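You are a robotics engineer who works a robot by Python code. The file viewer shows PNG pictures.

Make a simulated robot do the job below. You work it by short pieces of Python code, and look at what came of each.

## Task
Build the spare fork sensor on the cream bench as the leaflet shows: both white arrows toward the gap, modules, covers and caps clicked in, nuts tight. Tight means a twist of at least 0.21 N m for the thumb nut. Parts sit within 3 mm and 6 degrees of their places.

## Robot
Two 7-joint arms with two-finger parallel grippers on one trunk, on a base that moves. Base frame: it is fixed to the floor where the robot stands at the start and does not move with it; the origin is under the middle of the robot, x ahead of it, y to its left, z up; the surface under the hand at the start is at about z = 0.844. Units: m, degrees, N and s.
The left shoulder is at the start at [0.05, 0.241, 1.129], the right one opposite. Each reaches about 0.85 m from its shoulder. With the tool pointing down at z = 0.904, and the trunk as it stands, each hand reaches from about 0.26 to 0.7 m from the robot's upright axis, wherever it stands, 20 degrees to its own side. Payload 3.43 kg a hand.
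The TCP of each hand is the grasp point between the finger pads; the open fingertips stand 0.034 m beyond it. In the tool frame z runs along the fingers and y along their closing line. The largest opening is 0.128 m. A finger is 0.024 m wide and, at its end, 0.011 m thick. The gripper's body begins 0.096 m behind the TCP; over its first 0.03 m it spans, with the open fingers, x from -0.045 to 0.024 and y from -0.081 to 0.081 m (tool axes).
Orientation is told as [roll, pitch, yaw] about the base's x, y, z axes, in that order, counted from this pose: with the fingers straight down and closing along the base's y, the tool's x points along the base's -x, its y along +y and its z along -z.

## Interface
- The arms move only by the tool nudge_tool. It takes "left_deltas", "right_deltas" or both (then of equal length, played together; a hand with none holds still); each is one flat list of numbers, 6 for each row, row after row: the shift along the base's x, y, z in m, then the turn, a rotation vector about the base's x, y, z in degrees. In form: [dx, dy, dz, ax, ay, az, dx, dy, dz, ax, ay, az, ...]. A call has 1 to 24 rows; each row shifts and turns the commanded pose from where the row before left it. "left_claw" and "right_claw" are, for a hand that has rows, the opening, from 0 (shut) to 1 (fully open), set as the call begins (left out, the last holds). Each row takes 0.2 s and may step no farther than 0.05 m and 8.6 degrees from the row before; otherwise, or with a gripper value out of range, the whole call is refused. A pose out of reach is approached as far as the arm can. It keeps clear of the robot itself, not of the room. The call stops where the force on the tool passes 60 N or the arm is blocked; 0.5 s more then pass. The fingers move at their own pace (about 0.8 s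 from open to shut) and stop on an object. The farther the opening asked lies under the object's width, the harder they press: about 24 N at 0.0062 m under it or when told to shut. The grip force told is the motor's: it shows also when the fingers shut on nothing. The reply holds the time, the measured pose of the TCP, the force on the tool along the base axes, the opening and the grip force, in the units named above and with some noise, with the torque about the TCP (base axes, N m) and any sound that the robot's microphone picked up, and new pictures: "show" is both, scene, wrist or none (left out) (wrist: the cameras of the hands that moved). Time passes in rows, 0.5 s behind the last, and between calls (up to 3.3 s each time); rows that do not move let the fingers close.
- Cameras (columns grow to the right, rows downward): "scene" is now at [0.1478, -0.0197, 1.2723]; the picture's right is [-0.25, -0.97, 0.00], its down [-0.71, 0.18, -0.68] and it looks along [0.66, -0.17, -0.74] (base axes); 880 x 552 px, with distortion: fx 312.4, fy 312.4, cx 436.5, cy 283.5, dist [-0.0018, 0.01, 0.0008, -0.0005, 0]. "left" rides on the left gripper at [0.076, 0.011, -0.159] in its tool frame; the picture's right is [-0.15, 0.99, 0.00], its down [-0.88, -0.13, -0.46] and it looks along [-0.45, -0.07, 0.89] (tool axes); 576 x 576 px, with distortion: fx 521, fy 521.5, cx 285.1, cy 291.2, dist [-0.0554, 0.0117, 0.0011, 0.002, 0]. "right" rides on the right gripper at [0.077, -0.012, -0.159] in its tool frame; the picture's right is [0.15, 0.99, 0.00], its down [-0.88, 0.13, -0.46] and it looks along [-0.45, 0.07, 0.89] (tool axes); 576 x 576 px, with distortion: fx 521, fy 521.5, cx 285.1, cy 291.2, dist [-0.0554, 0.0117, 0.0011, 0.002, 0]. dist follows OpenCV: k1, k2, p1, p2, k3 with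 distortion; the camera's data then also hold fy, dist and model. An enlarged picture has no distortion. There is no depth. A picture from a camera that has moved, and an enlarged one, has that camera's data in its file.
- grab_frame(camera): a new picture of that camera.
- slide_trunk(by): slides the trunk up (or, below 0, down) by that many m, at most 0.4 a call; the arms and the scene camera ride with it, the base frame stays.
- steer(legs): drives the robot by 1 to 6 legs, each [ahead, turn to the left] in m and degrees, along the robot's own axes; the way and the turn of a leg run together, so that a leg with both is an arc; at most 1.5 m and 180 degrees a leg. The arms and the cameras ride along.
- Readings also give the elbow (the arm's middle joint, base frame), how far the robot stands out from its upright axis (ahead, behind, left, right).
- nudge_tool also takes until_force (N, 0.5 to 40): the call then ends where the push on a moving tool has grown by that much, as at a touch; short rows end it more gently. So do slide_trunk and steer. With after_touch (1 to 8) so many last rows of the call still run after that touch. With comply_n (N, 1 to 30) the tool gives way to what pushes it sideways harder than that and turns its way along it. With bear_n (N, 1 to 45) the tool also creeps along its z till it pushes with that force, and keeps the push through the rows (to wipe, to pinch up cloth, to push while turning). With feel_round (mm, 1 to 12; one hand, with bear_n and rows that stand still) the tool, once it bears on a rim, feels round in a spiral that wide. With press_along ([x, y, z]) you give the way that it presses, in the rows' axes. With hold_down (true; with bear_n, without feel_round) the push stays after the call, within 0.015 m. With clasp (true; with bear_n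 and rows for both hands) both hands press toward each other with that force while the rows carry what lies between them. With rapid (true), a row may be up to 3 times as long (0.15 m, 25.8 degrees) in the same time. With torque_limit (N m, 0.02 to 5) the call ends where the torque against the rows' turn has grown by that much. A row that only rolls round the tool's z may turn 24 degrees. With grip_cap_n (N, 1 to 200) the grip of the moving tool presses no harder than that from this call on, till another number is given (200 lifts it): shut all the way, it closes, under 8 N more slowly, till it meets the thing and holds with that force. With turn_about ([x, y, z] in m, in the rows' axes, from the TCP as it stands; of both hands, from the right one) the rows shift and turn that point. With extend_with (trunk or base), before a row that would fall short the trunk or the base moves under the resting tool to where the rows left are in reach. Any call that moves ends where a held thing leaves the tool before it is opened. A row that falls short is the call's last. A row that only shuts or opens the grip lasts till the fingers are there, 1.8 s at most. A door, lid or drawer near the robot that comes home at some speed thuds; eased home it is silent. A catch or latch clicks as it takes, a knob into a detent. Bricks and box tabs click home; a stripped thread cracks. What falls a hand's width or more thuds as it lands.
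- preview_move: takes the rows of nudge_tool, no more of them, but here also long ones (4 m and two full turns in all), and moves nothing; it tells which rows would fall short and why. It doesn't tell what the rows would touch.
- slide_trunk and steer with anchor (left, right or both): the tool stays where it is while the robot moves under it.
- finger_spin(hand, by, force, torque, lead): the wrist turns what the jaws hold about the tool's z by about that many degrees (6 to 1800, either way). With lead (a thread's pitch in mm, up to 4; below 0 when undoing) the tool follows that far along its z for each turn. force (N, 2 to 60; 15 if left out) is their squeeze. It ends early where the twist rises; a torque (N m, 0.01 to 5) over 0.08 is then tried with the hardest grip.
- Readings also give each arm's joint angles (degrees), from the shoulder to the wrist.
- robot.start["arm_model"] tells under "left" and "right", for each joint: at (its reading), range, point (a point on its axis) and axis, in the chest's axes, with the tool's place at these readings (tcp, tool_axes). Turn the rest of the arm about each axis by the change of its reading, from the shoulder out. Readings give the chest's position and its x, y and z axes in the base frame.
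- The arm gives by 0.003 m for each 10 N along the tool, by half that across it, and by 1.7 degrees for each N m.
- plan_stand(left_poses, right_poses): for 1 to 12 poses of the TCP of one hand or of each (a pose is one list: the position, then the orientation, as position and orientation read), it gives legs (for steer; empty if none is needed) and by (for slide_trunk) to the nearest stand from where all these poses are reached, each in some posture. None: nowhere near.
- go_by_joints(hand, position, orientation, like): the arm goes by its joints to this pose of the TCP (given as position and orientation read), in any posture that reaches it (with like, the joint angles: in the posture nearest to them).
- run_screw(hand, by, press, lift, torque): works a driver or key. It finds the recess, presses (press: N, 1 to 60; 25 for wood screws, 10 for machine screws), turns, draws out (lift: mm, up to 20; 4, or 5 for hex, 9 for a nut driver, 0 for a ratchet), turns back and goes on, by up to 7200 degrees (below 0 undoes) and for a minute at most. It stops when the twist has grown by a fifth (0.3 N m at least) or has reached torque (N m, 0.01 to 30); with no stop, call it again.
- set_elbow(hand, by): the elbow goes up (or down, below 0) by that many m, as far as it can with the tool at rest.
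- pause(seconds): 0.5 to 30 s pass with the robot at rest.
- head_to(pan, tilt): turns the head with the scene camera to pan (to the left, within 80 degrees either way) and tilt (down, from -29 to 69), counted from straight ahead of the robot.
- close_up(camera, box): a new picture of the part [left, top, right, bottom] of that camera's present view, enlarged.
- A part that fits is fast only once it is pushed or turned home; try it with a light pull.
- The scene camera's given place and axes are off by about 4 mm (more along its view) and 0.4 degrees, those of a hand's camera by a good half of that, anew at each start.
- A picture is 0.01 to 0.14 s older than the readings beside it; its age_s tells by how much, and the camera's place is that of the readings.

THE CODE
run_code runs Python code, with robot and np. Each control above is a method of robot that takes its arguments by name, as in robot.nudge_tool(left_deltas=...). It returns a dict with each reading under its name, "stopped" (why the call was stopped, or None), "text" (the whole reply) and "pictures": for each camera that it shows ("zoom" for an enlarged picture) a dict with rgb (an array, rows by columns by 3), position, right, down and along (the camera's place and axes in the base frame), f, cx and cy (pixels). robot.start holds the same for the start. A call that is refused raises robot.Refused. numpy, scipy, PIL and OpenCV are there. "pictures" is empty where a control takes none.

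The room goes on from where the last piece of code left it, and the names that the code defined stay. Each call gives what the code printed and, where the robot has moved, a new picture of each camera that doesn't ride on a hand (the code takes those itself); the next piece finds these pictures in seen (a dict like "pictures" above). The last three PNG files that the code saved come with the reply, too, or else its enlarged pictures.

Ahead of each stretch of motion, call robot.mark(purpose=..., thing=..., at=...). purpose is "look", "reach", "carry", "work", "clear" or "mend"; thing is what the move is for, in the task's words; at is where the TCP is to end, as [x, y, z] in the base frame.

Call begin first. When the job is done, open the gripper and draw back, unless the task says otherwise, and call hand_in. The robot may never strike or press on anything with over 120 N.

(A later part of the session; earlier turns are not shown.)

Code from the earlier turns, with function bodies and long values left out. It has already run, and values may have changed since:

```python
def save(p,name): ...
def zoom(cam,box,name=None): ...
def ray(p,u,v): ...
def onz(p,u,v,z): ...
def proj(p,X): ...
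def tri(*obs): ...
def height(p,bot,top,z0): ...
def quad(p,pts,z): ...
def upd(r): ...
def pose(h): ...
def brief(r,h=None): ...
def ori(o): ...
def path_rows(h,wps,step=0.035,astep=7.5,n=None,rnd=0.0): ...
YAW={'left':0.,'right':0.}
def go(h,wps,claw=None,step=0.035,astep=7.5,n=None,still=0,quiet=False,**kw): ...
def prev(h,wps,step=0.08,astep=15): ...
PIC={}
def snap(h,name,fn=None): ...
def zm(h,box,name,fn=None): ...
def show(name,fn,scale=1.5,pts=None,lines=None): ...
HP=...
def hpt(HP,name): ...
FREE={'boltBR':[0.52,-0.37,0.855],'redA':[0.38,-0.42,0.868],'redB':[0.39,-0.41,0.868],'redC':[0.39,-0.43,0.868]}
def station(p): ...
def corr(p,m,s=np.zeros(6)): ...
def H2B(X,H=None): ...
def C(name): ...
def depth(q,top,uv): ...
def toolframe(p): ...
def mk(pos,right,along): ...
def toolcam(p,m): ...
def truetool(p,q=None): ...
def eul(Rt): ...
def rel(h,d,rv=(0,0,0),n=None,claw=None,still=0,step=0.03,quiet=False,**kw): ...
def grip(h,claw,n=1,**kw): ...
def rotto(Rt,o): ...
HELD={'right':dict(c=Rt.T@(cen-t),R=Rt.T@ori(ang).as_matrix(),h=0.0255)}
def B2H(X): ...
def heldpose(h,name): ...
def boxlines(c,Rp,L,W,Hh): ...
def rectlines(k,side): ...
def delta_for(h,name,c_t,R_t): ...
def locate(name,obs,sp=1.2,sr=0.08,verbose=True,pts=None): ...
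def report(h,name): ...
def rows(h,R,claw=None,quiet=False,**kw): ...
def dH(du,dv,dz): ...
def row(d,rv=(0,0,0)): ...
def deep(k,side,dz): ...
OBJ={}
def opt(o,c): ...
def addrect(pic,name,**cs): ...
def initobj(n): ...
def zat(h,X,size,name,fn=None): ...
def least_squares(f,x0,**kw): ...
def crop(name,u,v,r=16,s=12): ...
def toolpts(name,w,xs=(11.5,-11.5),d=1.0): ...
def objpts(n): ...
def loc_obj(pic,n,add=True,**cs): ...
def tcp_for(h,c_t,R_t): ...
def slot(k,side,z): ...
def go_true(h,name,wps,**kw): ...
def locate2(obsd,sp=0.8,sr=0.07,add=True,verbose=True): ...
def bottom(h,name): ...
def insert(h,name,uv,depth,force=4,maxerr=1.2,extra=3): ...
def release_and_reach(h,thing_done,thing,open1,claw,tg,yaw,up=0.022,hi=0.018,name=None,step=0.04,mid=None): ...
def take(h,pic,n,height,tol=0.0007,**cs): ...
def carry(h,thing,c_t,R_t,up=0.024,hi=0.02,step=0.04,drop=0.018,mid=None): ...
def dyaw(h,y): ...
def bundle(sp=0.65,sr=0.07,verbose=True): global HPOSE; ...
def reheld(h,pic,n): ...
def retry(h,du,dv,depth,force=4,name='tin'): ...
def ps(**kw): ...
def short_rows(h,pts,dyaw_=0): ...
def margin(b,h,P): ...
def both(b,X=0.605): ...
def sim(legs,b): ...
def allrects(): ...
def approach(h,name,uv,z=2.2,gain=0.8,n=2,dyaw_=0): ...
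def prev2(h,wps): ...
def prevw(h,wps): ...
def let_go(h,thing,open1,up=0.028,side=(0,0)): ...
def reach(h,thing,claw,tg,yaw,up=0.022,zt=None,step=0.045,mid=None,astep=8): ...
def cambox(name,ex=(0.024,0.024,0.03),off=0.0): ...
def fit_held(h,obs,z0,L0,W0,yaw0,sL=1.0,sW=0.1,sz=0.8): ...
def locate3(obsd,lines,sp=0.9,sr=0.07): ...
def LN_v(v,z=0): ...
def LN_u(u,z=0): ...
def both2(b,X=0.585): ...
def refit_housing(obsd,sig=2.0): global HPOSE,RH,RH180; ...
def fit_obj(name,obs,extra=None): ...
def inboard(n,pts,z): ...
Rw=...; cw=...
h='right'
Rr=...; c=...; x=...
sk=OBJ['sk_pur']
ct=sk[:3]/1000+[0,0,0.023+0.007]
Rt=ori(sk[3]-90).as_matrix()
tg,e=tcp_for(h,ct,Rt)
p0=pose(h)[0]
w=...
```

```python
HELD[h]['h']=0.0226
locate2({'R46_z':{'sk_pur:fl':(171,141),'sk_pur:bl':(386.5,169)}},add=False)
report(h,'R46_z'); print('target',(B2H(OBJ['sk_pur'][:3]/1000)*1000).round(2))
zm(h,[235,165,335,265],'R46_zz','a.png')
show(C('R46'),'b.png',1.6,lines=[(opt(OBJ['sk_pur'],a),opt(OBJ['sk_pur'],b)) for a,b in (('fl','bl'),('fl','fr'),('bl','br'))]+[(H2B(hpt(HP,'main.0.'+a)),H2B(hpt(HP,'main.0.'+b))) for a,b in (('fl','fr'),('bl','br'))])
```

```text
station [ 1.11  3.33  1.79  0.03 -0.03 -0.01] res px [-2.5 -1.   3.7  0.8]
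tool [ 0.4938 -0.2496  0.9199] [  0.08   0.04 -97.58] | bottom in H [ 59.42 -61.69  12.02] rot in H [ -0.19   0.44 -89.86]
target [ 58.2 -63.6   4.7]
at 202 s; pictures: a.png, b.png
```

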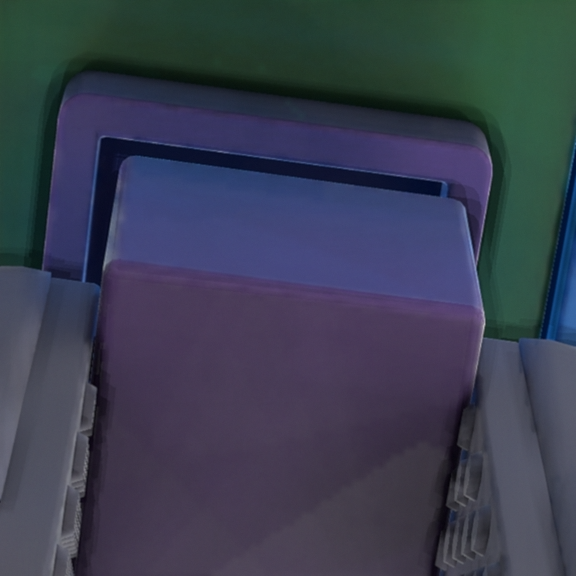

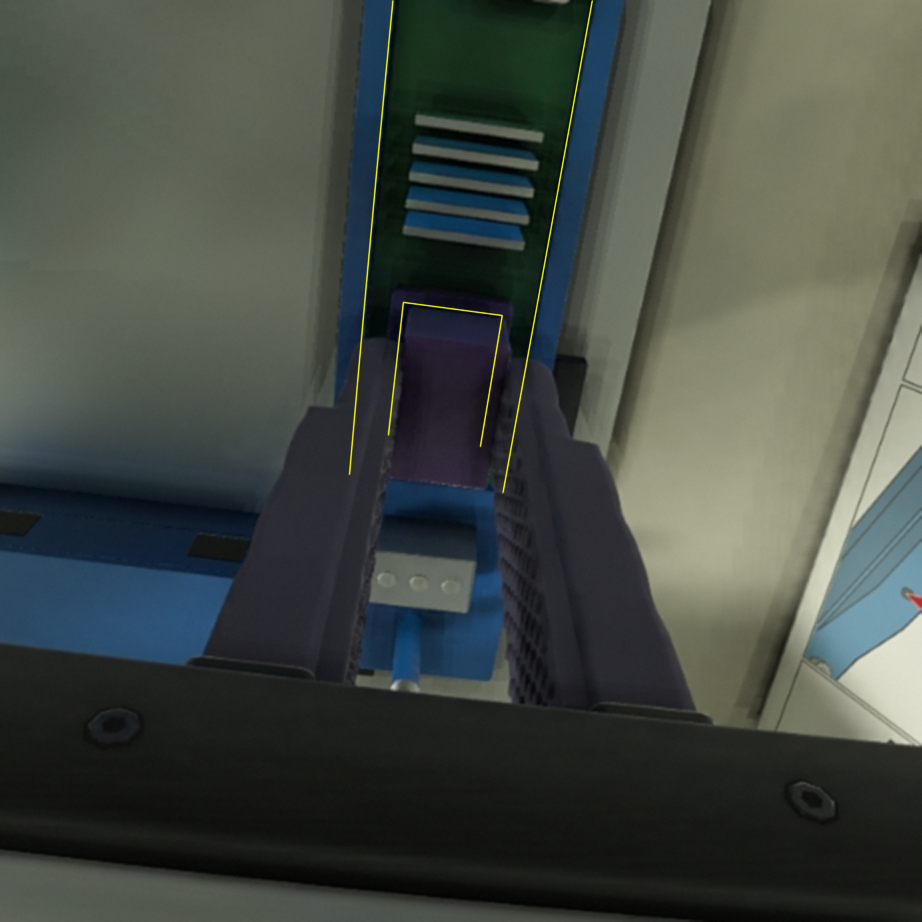

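```python
robot.mark(purpose='carry',thing='purple module',at=[float(v) for v in tg-[0,0,0.014]])
approach(h,'R46_z',(58.2,-63.6),z=7.2,gain=0.85,dyaw_=-0.3)
zm(h,[235,165,335,265],'R47_zz','a.png')
```

```text
cmd [-1.23 -1.48 -4.82]
right p [0.4927, -0.2518, 0.913] o [0.1, 0.1, -98.2] F [0.2, 0.3, -0.9] T [-0.03, 0.0, 0.0] w 0.023 g 23.8 q [111.1, 2.2, -107.3, 97.3, -70.2, 72.0, -8.9]
t 203.1 stopped: None ["right joints allow a turn about the tool's z of: [200.0, -160.0]"]
at 203 s; pictures: scene, a.png
```

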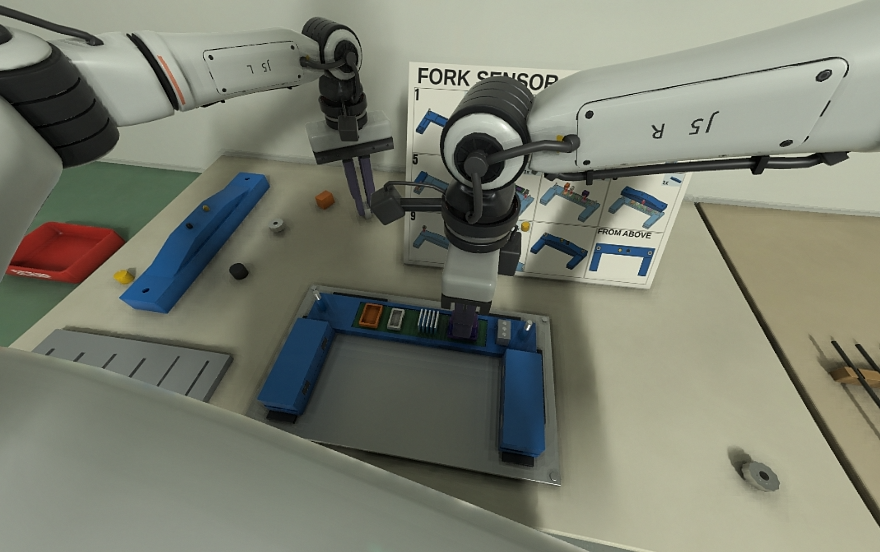

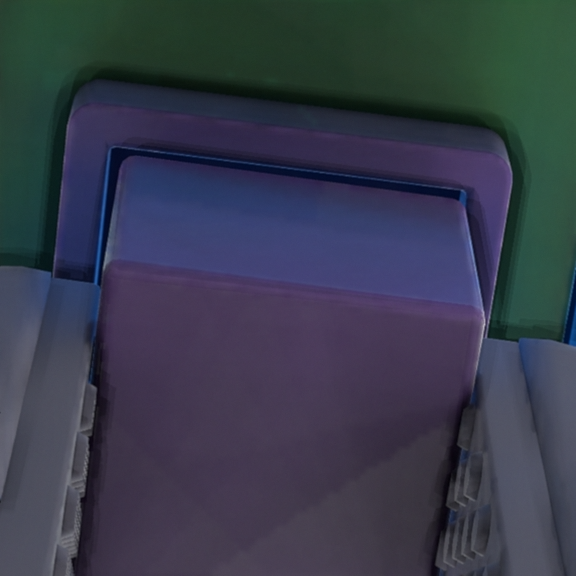

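```python
locate2({'R47_zz':{'sk_pur:fl':(108.5,147),'sk_pur:bl':(466.5,190)}},add=False)
report(h,'R47_zz')
c_,Rp_,_,_=heldpose(h,'R47_zz')
P=[c_+Rp_@np.array([-0.018,s*0.012,-0.0226]) for s in (-1,1)]
print(proj(C('R47_zz'),np.array(P)).round(0))
print(proj(C('R47_zz'),np.array([opt(OBJ['sk_pur'],k) for k in ('fl','bl')])).round(0))
```

```text
station [ 0.19  2.98  3.1   0.03 -0.01 -0.01] res px [-1.2 -0.5  1.3  0.5]
tool [ 0.4926 -0.25    0.9166] [  0.12   0.15 -98.27] | bottom in H [ 58.29 -62.13   8.8 ] rot in H [ -0.15   0.54 -90.55]
[[120. 156.]
 [464. 200.]]
[[107. 146.]
 [468. 190.]]
at 203 s; pictures: none, as the robot has not moved
```

```python
def heard(r): 
    import re
    return re.findall(r'heard[^\n]*',r['text'])
p0=toolframe(PIC['R47_zz'])[0]
robot.mark(purpose='work',thing='purple module',at=[float(v) for v in pose(h)[0]-[0,0,0.009]])
r=rows(h,[row(dH(0,-0.7,-0.3),[0,0,0.35]),row([0,0,0])]+[row(dH(0,0,-2))]*8,until_force=8); YAW[h]+=0.35
print(heard(r))
p=zm(h,[235,165,335,265],'R48_zz','a.png'); print(((toolframe(p)[0]-p0)*1000).round(2))
```

```text
right p [0.4922, -0.2515, 0.9082] o [0.2, -0.3, -97.7] F [-0.6, 0.6, 0.7] T [-0.05, 0.01, -0.03] w 0.023 g 24.1 q [110.7, 1.7, -107.7, 97.2, -70.8, 71.9, -9.0]
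t 205.3 stopped: stopped in row 8 (right hand): the force on the tool changed by as much as was asked; the commanded pose now lies on the row's line, as far along as the tool got ["right joints allow a turn about the tool's z of: [200.0, -160.0]", 'heard: snap', "stopped in row 8 (right hand): the force on the tool changed by as much as was asked; the commanded pose now lies on the row's line, as far along as the tool got"]
['heard: snap']
[-0.86  0.88 -5.39]
at 205 s; pictures: scene, a.png
```

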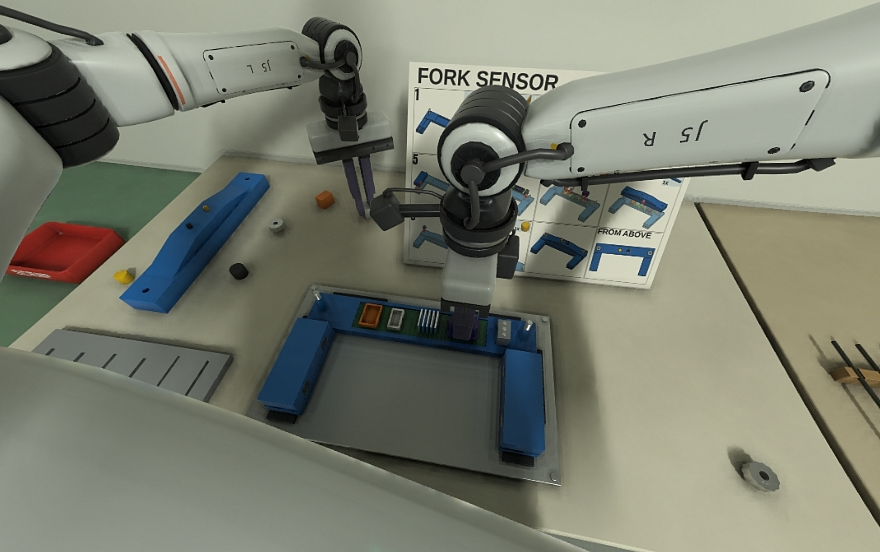

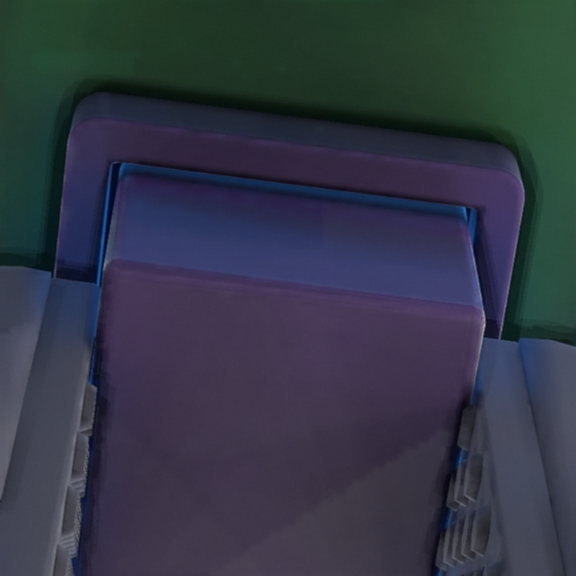

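```python
robot.mark(purpose='work',thing='purple module',at=[float(v) for v in pose(h)[0]+[0,0,0.002]])
snap(h,'R48'); zm(h,[190,20,380,210],'R48_w','b.png')
p0=toolframe(PIC['R48_zz'])[0]
r=rows(h,[row([0,0,0.001]),row([0,0,0.001]),row([0,0,0]),row([0,0,0])],until_force=3); print(heard(r))
p=zm(h,[235,165,335,265],'R49_zz','a.png'); print(((toolframe(p)[0]-p0)*1000).round(2)); zm(h,[190,20,380,210],'R49_w','c.png')
```

```text
right p [0.4933, -0.2518, 0.9096] o [0.2, -0.4, -97.6] F [0.3, -1.6, -1.5] T [-0.2, 0.01, 0.07] w 0.023 g 24.4 q [110.8, 1.8, -107.5, 97.2, -70.6, 72.0, -9.1]
t 206.2 stopped: None ["right joints allow a turn about the tool's z of: [200.0, -160.0]"]
[]
[ 0.07 -0.29  1.59]
at 206 s; pictures: scene, b.png, a.png, c.png
```

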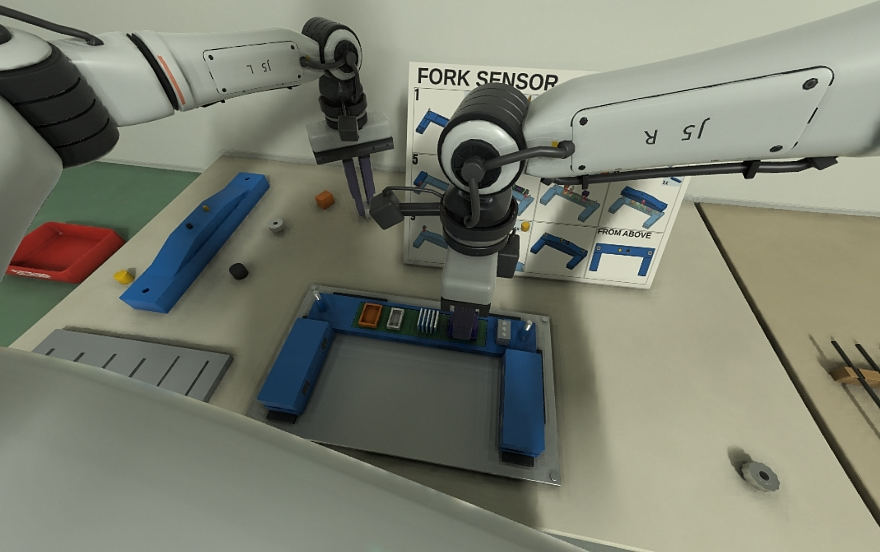

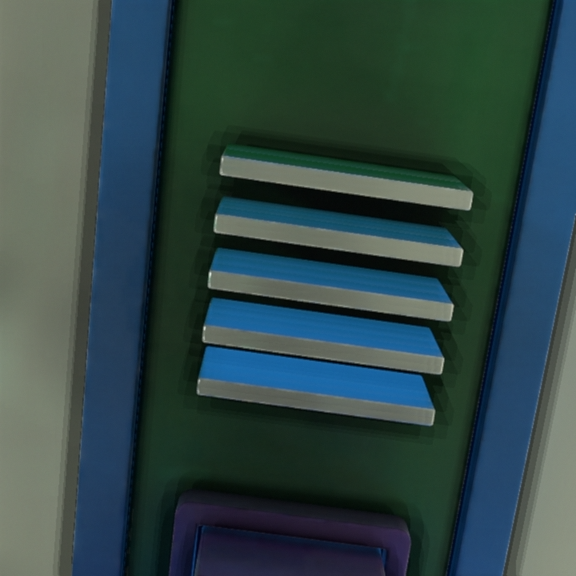

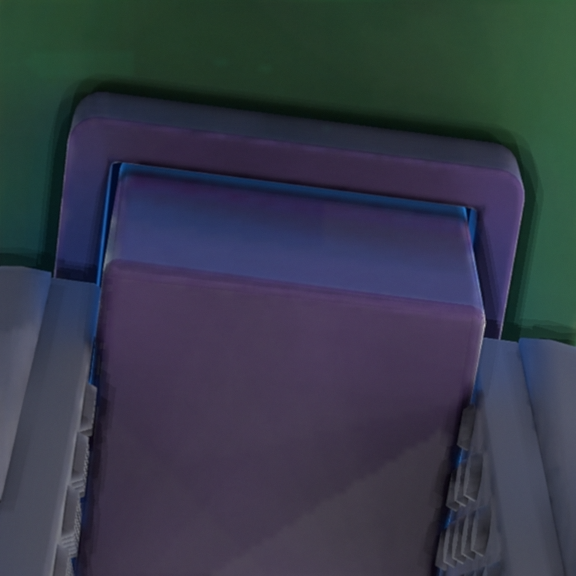

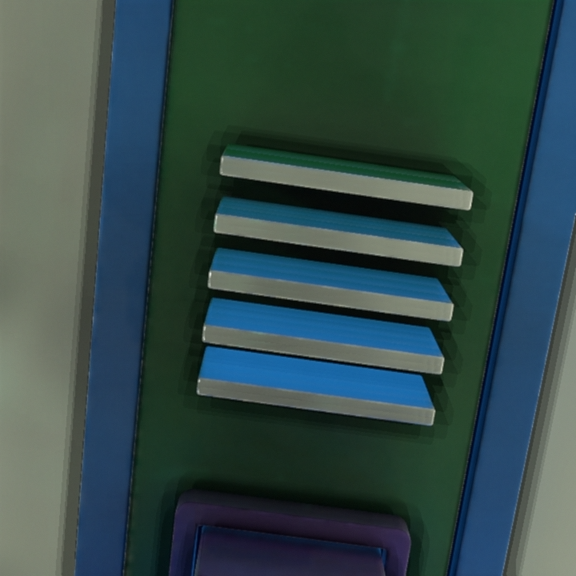

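```python
robot.mark(purpose='work',thing='purple module',at=[float(v) for v in pose(h)[0]-[0,0,0.002]])
r=rows(h,[row([0,0,-0.002])]*3,until_force=4); print(heard(r))
zm(h,[190,20,380,210],'R50_w','a.png')
zat('scene',np.array([0.33,-0.59,0.85]),56,'S45_nutR','b.png')
show(C('R12'),'c.png',1.4,pts=np.array([[0.33,-0.59,0.85]]))
```

```text
right p [0.4915, -0.2512, 0.9082] o [0.2, -0.1, -97.7] F [-0.5, 0.7, 0.6] T [-0.13, -0.02, 0.02] w 0.023 g 24.0 q [110.6, 2.0, -107.6, 97.4, -70.9, 71.7, -9.0]
t 207.4 stopped: stopped in row 3 (right hand): the force on the tool changed by as much as was asked; the commanded pose now lies on the row's line, as far along as the tool got ["right joints allow a turn about the tool's z of: [200.0, -160.0]", "stopped in row 3 (right hand): the force on the tool changed by as much as was asked; the commanded pose now lies on the row's line, as far along as the tool got"]
[]
at 207 s; pictures: scene, a.png, b.png, c.png
```

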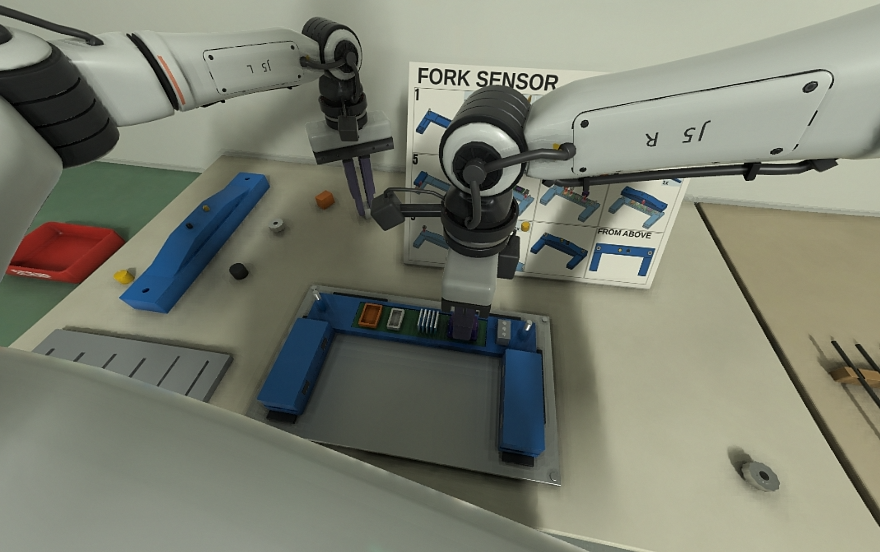

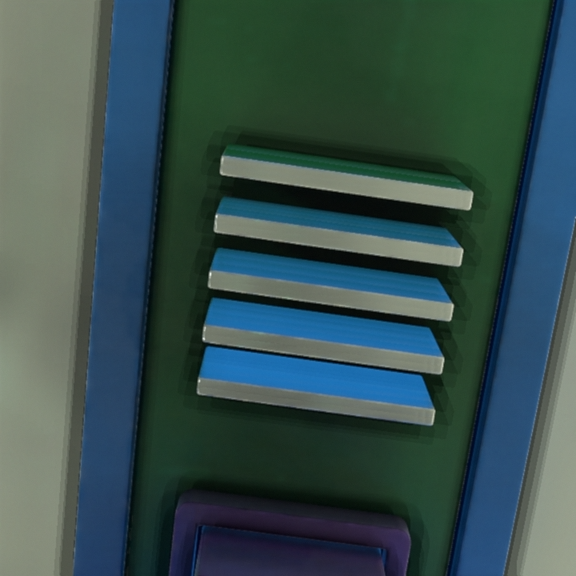

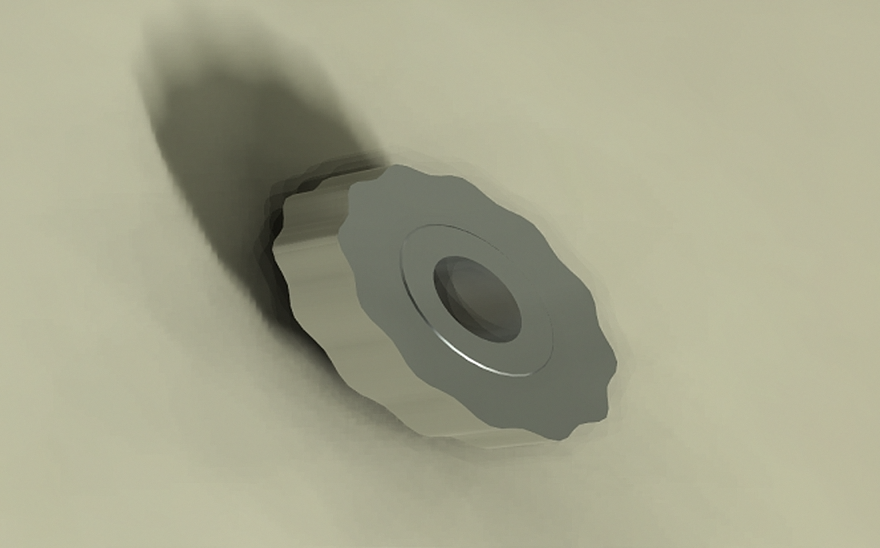

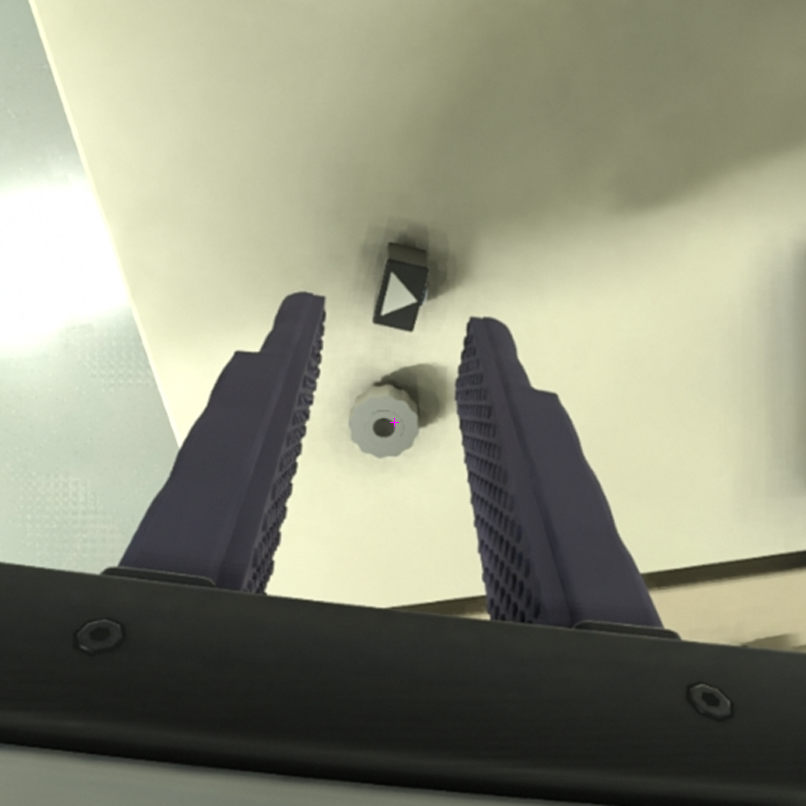

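```python
X=tri((C('S45_nutR'),478,299),(C('R12'),(383+.5)/1.4-.5,(427+.5)/1.4-.5)); print(X)
show(C('SB_nutR'),'a.png',1.0,pts=np.array([X[0]]))
show(C('L33_nut'),'b.png',1.2); show(C('L32_nut'),'c.png',1.2)
```

```text
(array([ 0.3265, -0.5876,  0.8562]), [0.46, 0.46])
at 207 s; pictures: a.png, b.png, c.png
```

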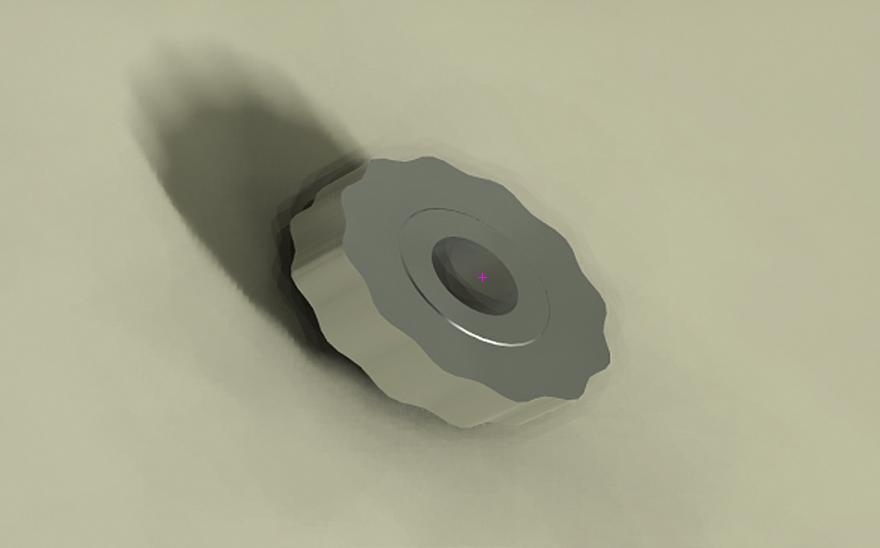

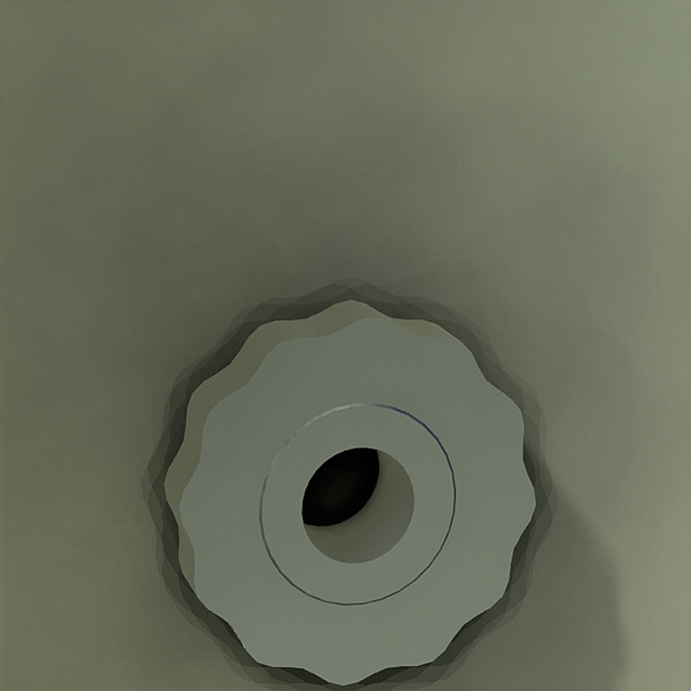

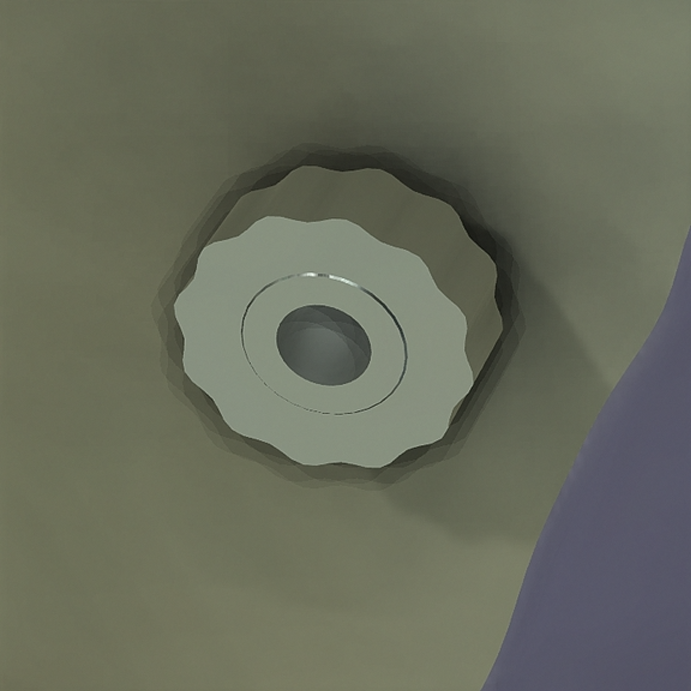

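```python
h='right'
let_go(h,'purple module',0.26,up=0.03)
snap(h,'R51','b.png')
FREE['nutR']=np.array([0.3265,-0.5876,0.856])
tg=np.array([0.3265,-0.5876,0.882])
robot.mark(purpose='reach',thing='thumb nut',at=[float(v) for v in tg])
w=[([0.47,-0.29,0.958],-97),([0.42,-0.40,0.96],-95),([0.345,-0.555,0.93],-90),(tg+[0,0,0.022],-90),(tg+[0,0,0.004],-90)]
go_true(h,'R51',w,claw=0.34,step=0.045,still=1)
snap(h,'R52','a.png'); zm(h,[205,150,365,310],'R52_z','c.png')
```

```text
right p [0.3262, -0.5875, 0.8847] o [-0.1, 0.0, -90.4] F [0.0, 0.8, 0.6] T [-0.04, 0.01, 0.03] w 0.0441 g 0.0 q [115.8, 82.3, -119.4, 137.4, -90.4, 85.0, -51.0]
t 211.6 stopped: None ["right joints allow a turn about the tool's z of: [220.0, -120.0]"]
at 212 s; pictures: scene, b.png, a.png, c.png
```

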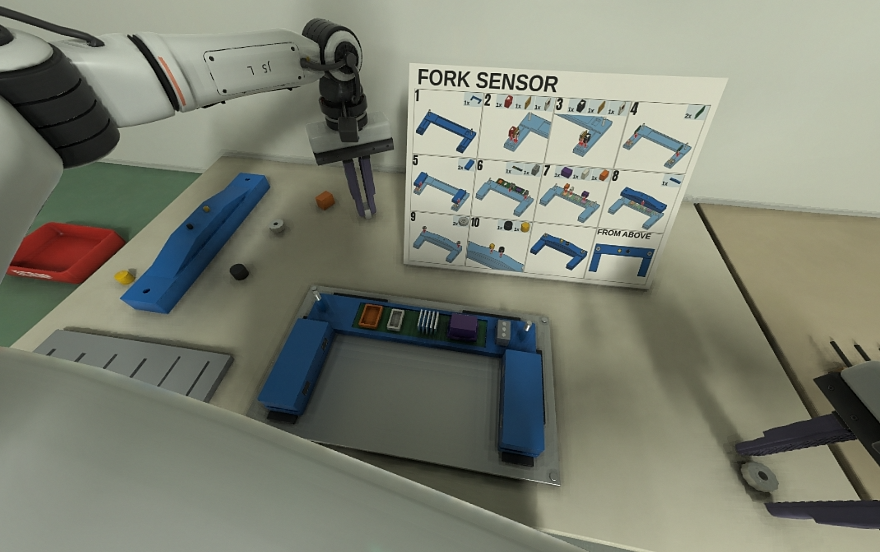

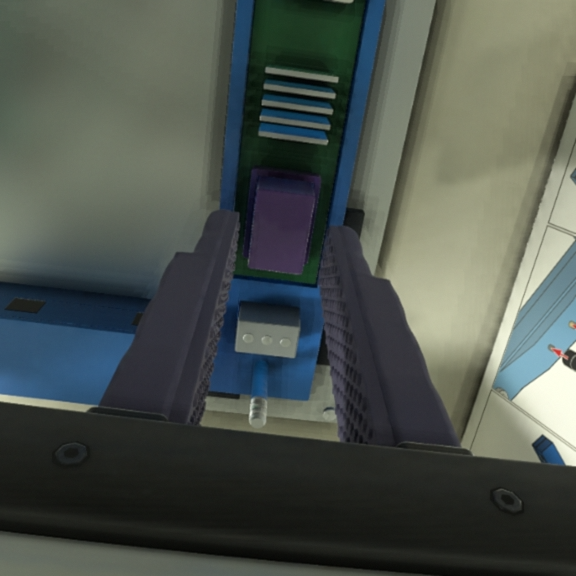

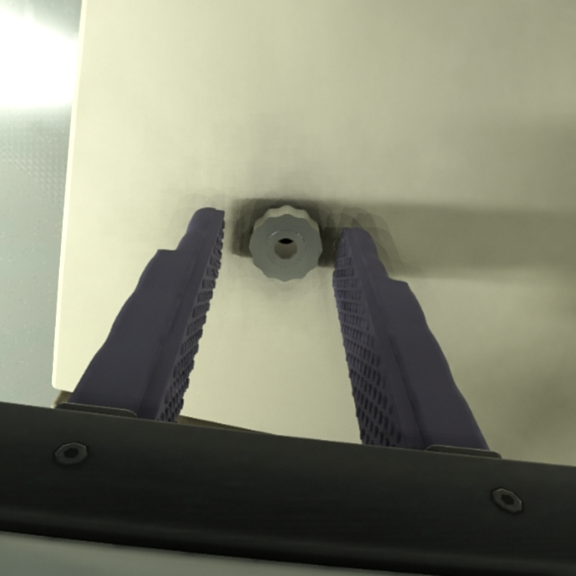

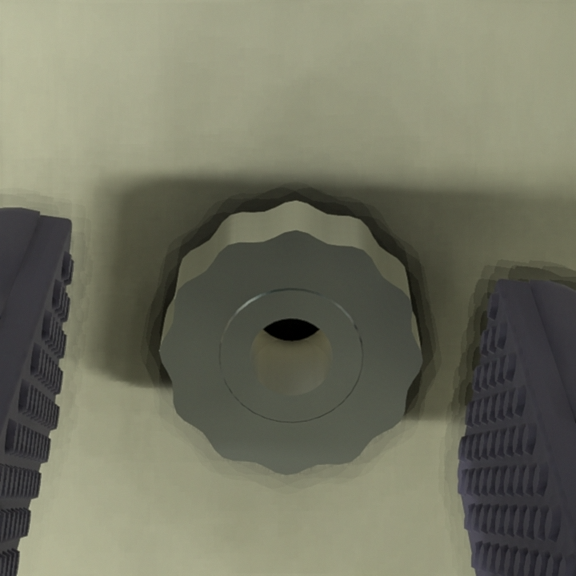

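```python
h='left'
xw,cw,Rw=fit_held('left',[('L43_z','fr',(184,269)),('L43_z','fl',(334,247)),('L43_z','br',(232,557))],862.4,25.7,12,25.6,sL=0.2,sz=0.1)
HELD[h]=dict(c=cw,R=Rw,h=0.0226)
sk=OBJ['sk_wht']; ct=sk[:3]/1000+[0,0,0.0226+0.007]; Rt=ori(sk[3]).as_matrix()
tg,e=tcp_for(h,ct,Rt); print(tg,e)
snap(h,'_tmp'); p0=pose(h)[0]
robot.mark(purpose='carry',thing='white module',at=[float(v) for v in tg-[0,0,0.012]])
w=[(p0+[0,0.003,0.022],None),([0.735,-0.042,0.93],[0,0,25]),([0.67,-0.036,0.942],[0,0,19]),([0.59,-0.075,0.947],[0,0,7]),(tg+[0.012,0.01,0.024],list(e)),(tg+[0,0,0.008],list(e)),(tg,list(e))]
print(prevw(h,w))
go_true(h,'_tmp',w,still=1,step=0.042)
snap(h,'L53','a.png'); zm(h,[235,165,335,265],'L53_zz','b.png')
```

```text
rect [764.29 -61.12 862.39  25.3   25.49  11.93] res [-1.5 -1.1  1.2  0.2  0.3  1.1] in tool [-3.16 -0.22 23.95] tool [ 0.09  0.1  25.65]
[ 0.5013 -0.1519  0.9198] [ 0.0905  0.1037 -6.7855]
every row is in reach
left p [0.5024, -0.1502, 0.9193] o [0.3, 0.1, -6.8] F [-0.2, -0.3, -0.5] T [0.0, -0.01, 0.0] w 0.0112 g 24.0 q [100.9, 44.4, -96.4, 125.7, -82.8, 86.8, -90.5]
t 214.3 stopped: None ["left joints allow a turn about the tool's z of: [80.0, -260.0]"]
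at 214 s; pictures: scene, a.png, b.png
```

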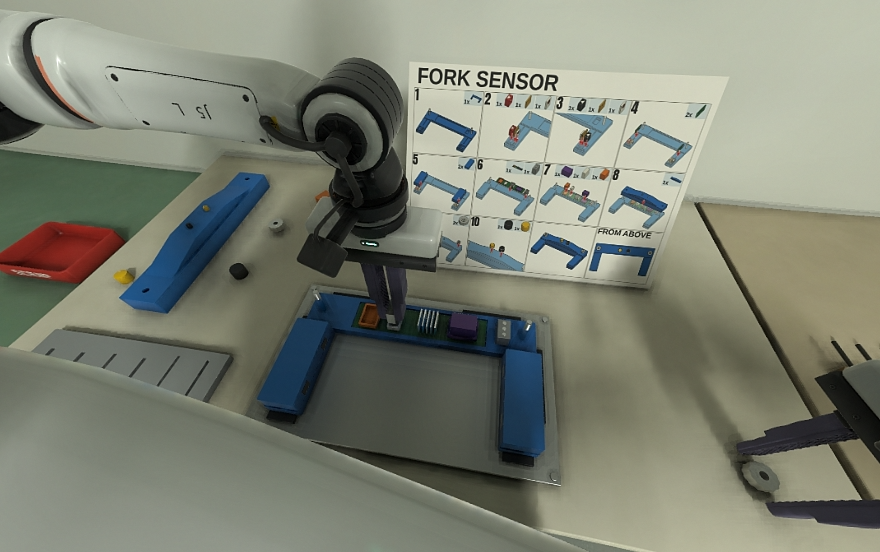

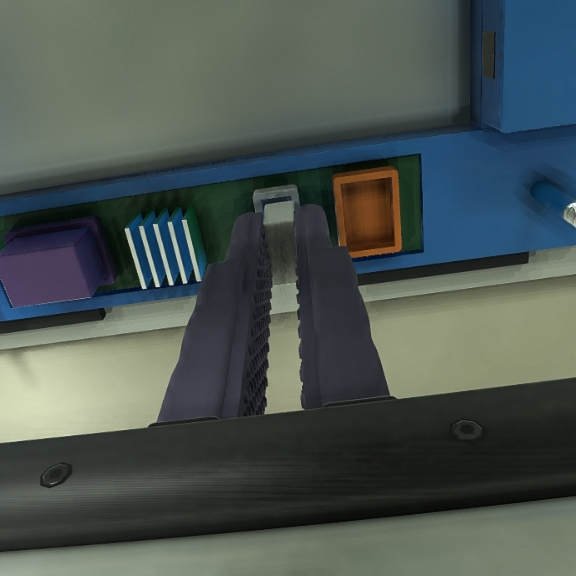

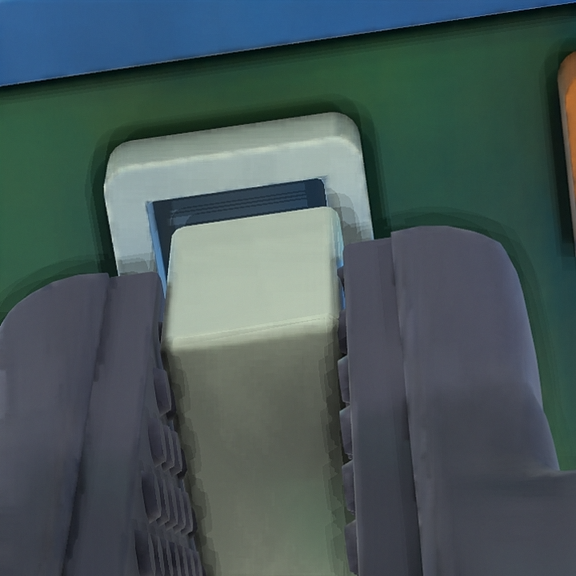

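```python
zm(h,[320,150,440,270],'L53_org','a.png')
print(proj(C('L53_org'),np.array([opt(OBJ['sk_org'],k) for k in ('fr','fl','bl','br')])).round(0))
locate2({'L53_zz':{'sk_wht:fr':(147,202),'sk_wht:fl':(327,177)}},add=False)
report(h,'L53_zz')
```

```text
[[105. 151.]
 [352. 116.]
 [367. 447.]
 [135. 478.]]
station [-1.03  1.08  0.55  0.02  0.02  0.01] res px [-1.2  0.2  1.3 -0.3]
tool [ 0.5007 -0.1507  0.9213] [ 0.33  0.08 -6.77] | bottom in H [57.47 38.26 13.22] rot in H [ 0.24 -0.02 -0.15]
at 214 s; pictures: a.png
```

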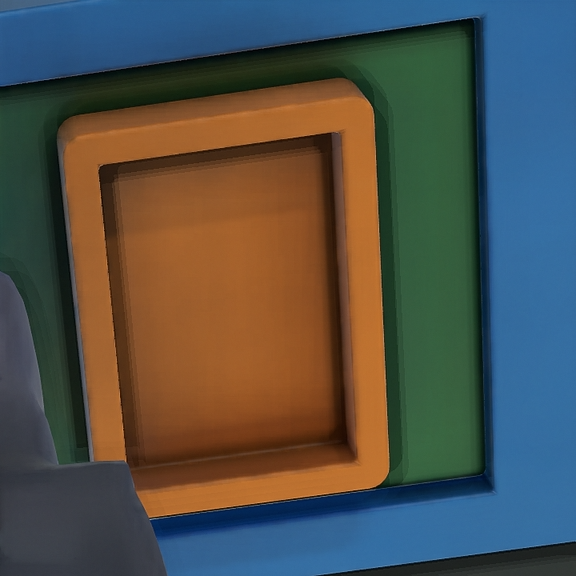

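```python
locate2({'L53_zz':{'sk_wht:fr':(147,202),'sk_wht:fl':(327,177)},'L53_org':{'sk_org:fr':(98,165),'sk_org:fl':(342,131),'sk_org:bl':(357,459)}},add=False)
report(h,'L53_zz')
robot.mark(purpose='carry',thing='white module',at=[float(v) for v in tg-[0,0,0.012]])
approach(h,'L53_zz',(58.2,36.9),z=7.4,gain=0.85)
zm(h,[235,165,335,265],'L54_zz','a.png'); zm(h,[320,150,440,270],'L54_org','b.png')
```

```text
station [-0.97  0.94 -0.01  0.02  0.01  0.04] res px [-0.3  0.4  2.6 -0.1 -2.2 -0.4 -0.2 -0.8  0.3  0.9]
tool [ 0.5008 -0.1508  0.9207] [ 0.33  0.06 -6.73] | bottom in H [57.61 38.16 12.69] rot in H [ 0.24 -0.04 -0.12]
cmd [ 0.37 -1.12 -5.29]
left p [0.5036, -0.1519, 0.9123] o [0.3, 0.1, -6.8] F [-0.3, -0.1, 0.1] T [0.01, 0.03, 0.01] w 0.0112 g 23.8 q [101.4, 44.0, -98.4, 125.5, -83.5, 85.2, -90.4]
t 215.4 stopped: None ["left joints allow a turn about the tool's z of: [80.0, -260.0]"]
at 215 s; pictures: scene, a.png, b.png
```

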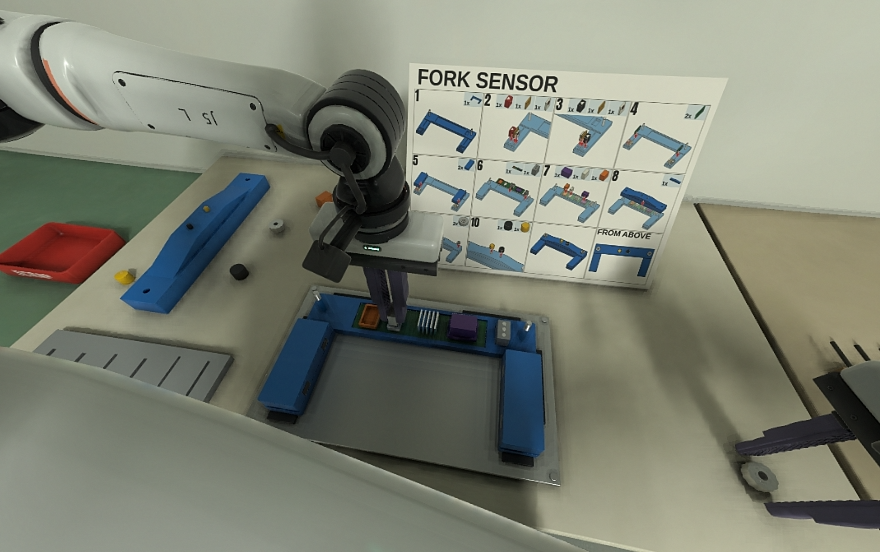

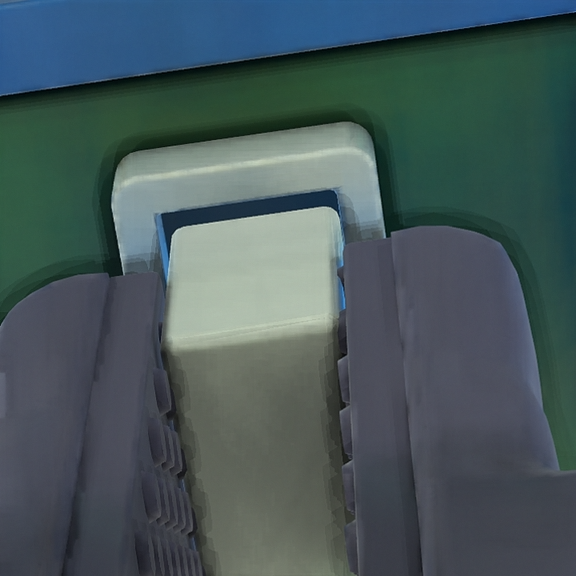

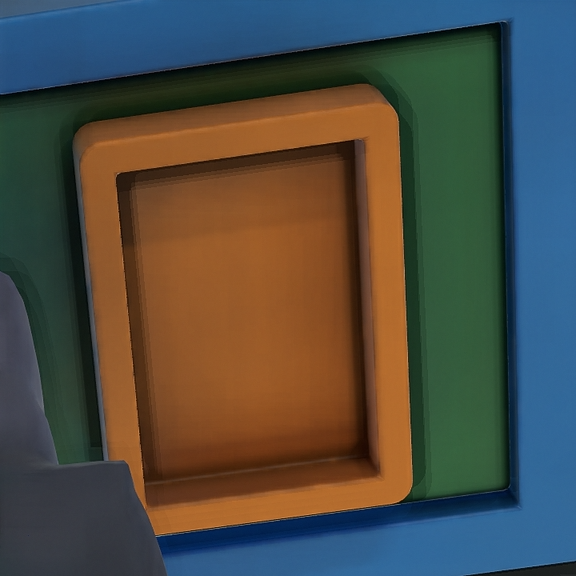

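```python
locate2({'L54_zz':{'sk_wht:fr':(155,214),'sk_wht:fl':(340,188)},'L54_org':{'sk_org:fr':(116,173),'sk_org:fl':(367,138),'sk_org:bl':(381,475)}},add=False)
report(h,'L54_zz')
b=bottom(h,'L54_zz'); e=np.array([58.2,36.9])-b[:2]; print(e)
if np.abs(e).max()<1.0:
    p0=toolframe(PIC['L54_zz'])[0]
    robot.mark(purpose='work',thing='white module',at=[float(v) for v in pose(h)[0]-[0,0,0.007]])
    r=rows(h,[row(dH(e[0]*0.8,e[1]*0.8,-0.5))]+[row(dH(0,0,-2))]*8,until_force=8)
    print(heard(r))
    p=zm(h,[235,165,335,265],'L55_zz','a.png'); print(((toolframe(p)[0]-p0)*1000).round(2)); zm(h,[320,150,440,270],'L55_org','b.png')
```

```text
station [ 0.8   0.12  0.15 -0.   -0.04  0.04] res px [-0.2  0.3  2.9  0.2 -2.5 -0.5 -0.2 -0.8  0.2  0.8]
tool [ 0.5018 -0.1518  0.9145] [ 0.24  0.17 -6.74] | bottom in H [58.58 37.19  6.41] rot in H [ 0.15  0.07 -0.12]
[-0.3839 -0.2923]
left p [0.5024, -0.153, 0.9071] o [0.2, 0.1, -6.8] F [-0.1, -0.2, 0.9] T [-0.07, -0.02, 0.02] w 0.0112 g 24.0 q [100.5, 43.9, -98.7, 125.6, -84.6, 84.7, -90.2]
t 217.3 stopped: stopped in row 7 (left hand): the force on the tool changed by as much as was asked; the commanded pose now lies on the row's line, as far along as the tool got ["left joints allow a turn about the tool's z of: [80.0, -260.0]", 'heard: snap', "stopped in row 7 (left hand): the force on the tool changed by as much as was asked; the commanded pose now lies on the row's line, as far along as the tool got"]
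['heard: snap']
[ 1.   -1.56 -7.35]
at 217 s; pictures: scene, a.png, b.png
```

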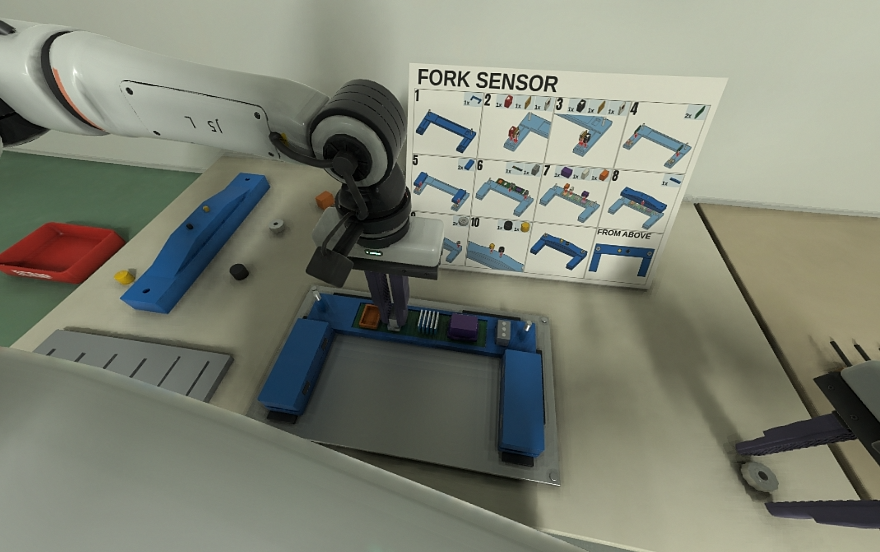

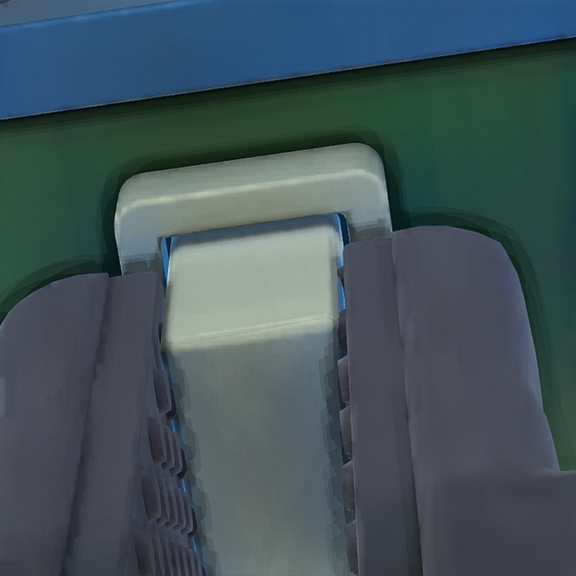

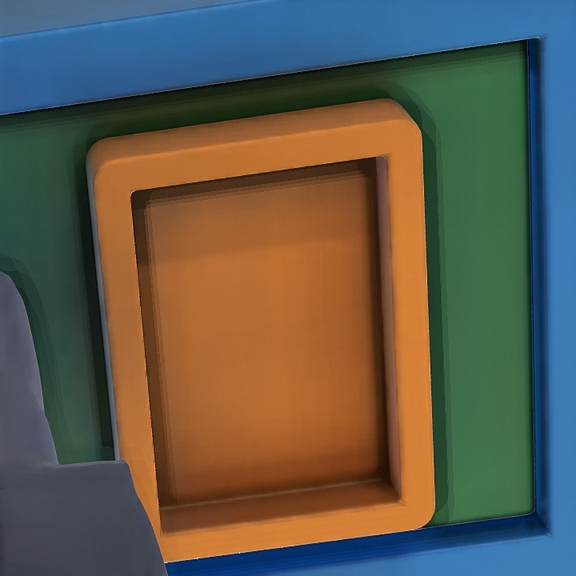

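```python
robot.mark(purpose='work',thing='white module',at=[float(v) for v in pose(h)[0]])
p0=toolframe(PIC['L55_zz'])[0]
r=rows(h,[row([0,0,0.001]),row([0,0,0.001]),row([0,0,0])],until_force=3); print(heard(r))
p=zm(h,[320,150,440,270],'L56_org','a.png'); print(((toolframe(p)[0]-p0)*1000).round(2))
r=rows(h,[row([0,0,-0.002])]*3,until_force=4); print(heard(r))
p=zm(h,[320,150,440,270],'L57_org','b.png'); print(((toolframe(p)[0]-p0)*1000).round(2))
tg=np.array([0.7926,0.031,0.8853])
w=[([0.503,-0.153,0.94],None),([0.55,-0.12,0.952],5),([0.66,-0.03,0.95],33),([0.775,0.024,0.925],57.1),(tg+[0,0,0.022],57.1),(tg,57.1)]
print(prevw(h,w))
```

```text
left p [0.5015, -0.154, 0.9084] o [0.3, 0.1, -6.8] F [0.1, 0.3, -1.2] T [-0.02, 0.01, -0.03] w 0.0112 g 24.4 q [100.6, 43.9, -98.7, 125.6, -84.5, 84.9, -90.2]
t 218.1 stopped: None ["left joints allow a turn about the tool's z of: [80.0, -260.0]"]
[]
[-1.15  2.11  0.28]
left p [0.5034, -0.1525, 0.9069] o [0.2, 0.1, -6.8] F [0.4, 0.2, 0.0] T [-0.02, 0.0, 0.02] w 0.0112 g 24.1 q [100.4, 43.9, -98.6, 125.6, -84.7, 84.7, -90.3]
t 219.3 stopped: stopped in row 3 (left hand): the force on the tool changed by as much as was asked; the commanded pose now lies on the row's line, as far along as the tool got ["left joints allow a turn about the tool's z of: [80.0, -260.0]", "stopped in row 3 (left hand): the force on the tool changed by as much as was asked; the commanded pose now lies on the row's line, as far along as the tool got"]
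[]
[-0.11  1.79 -0.59]
every row is in reach
at 219 s; pictures: scene, a.png, b.png
```

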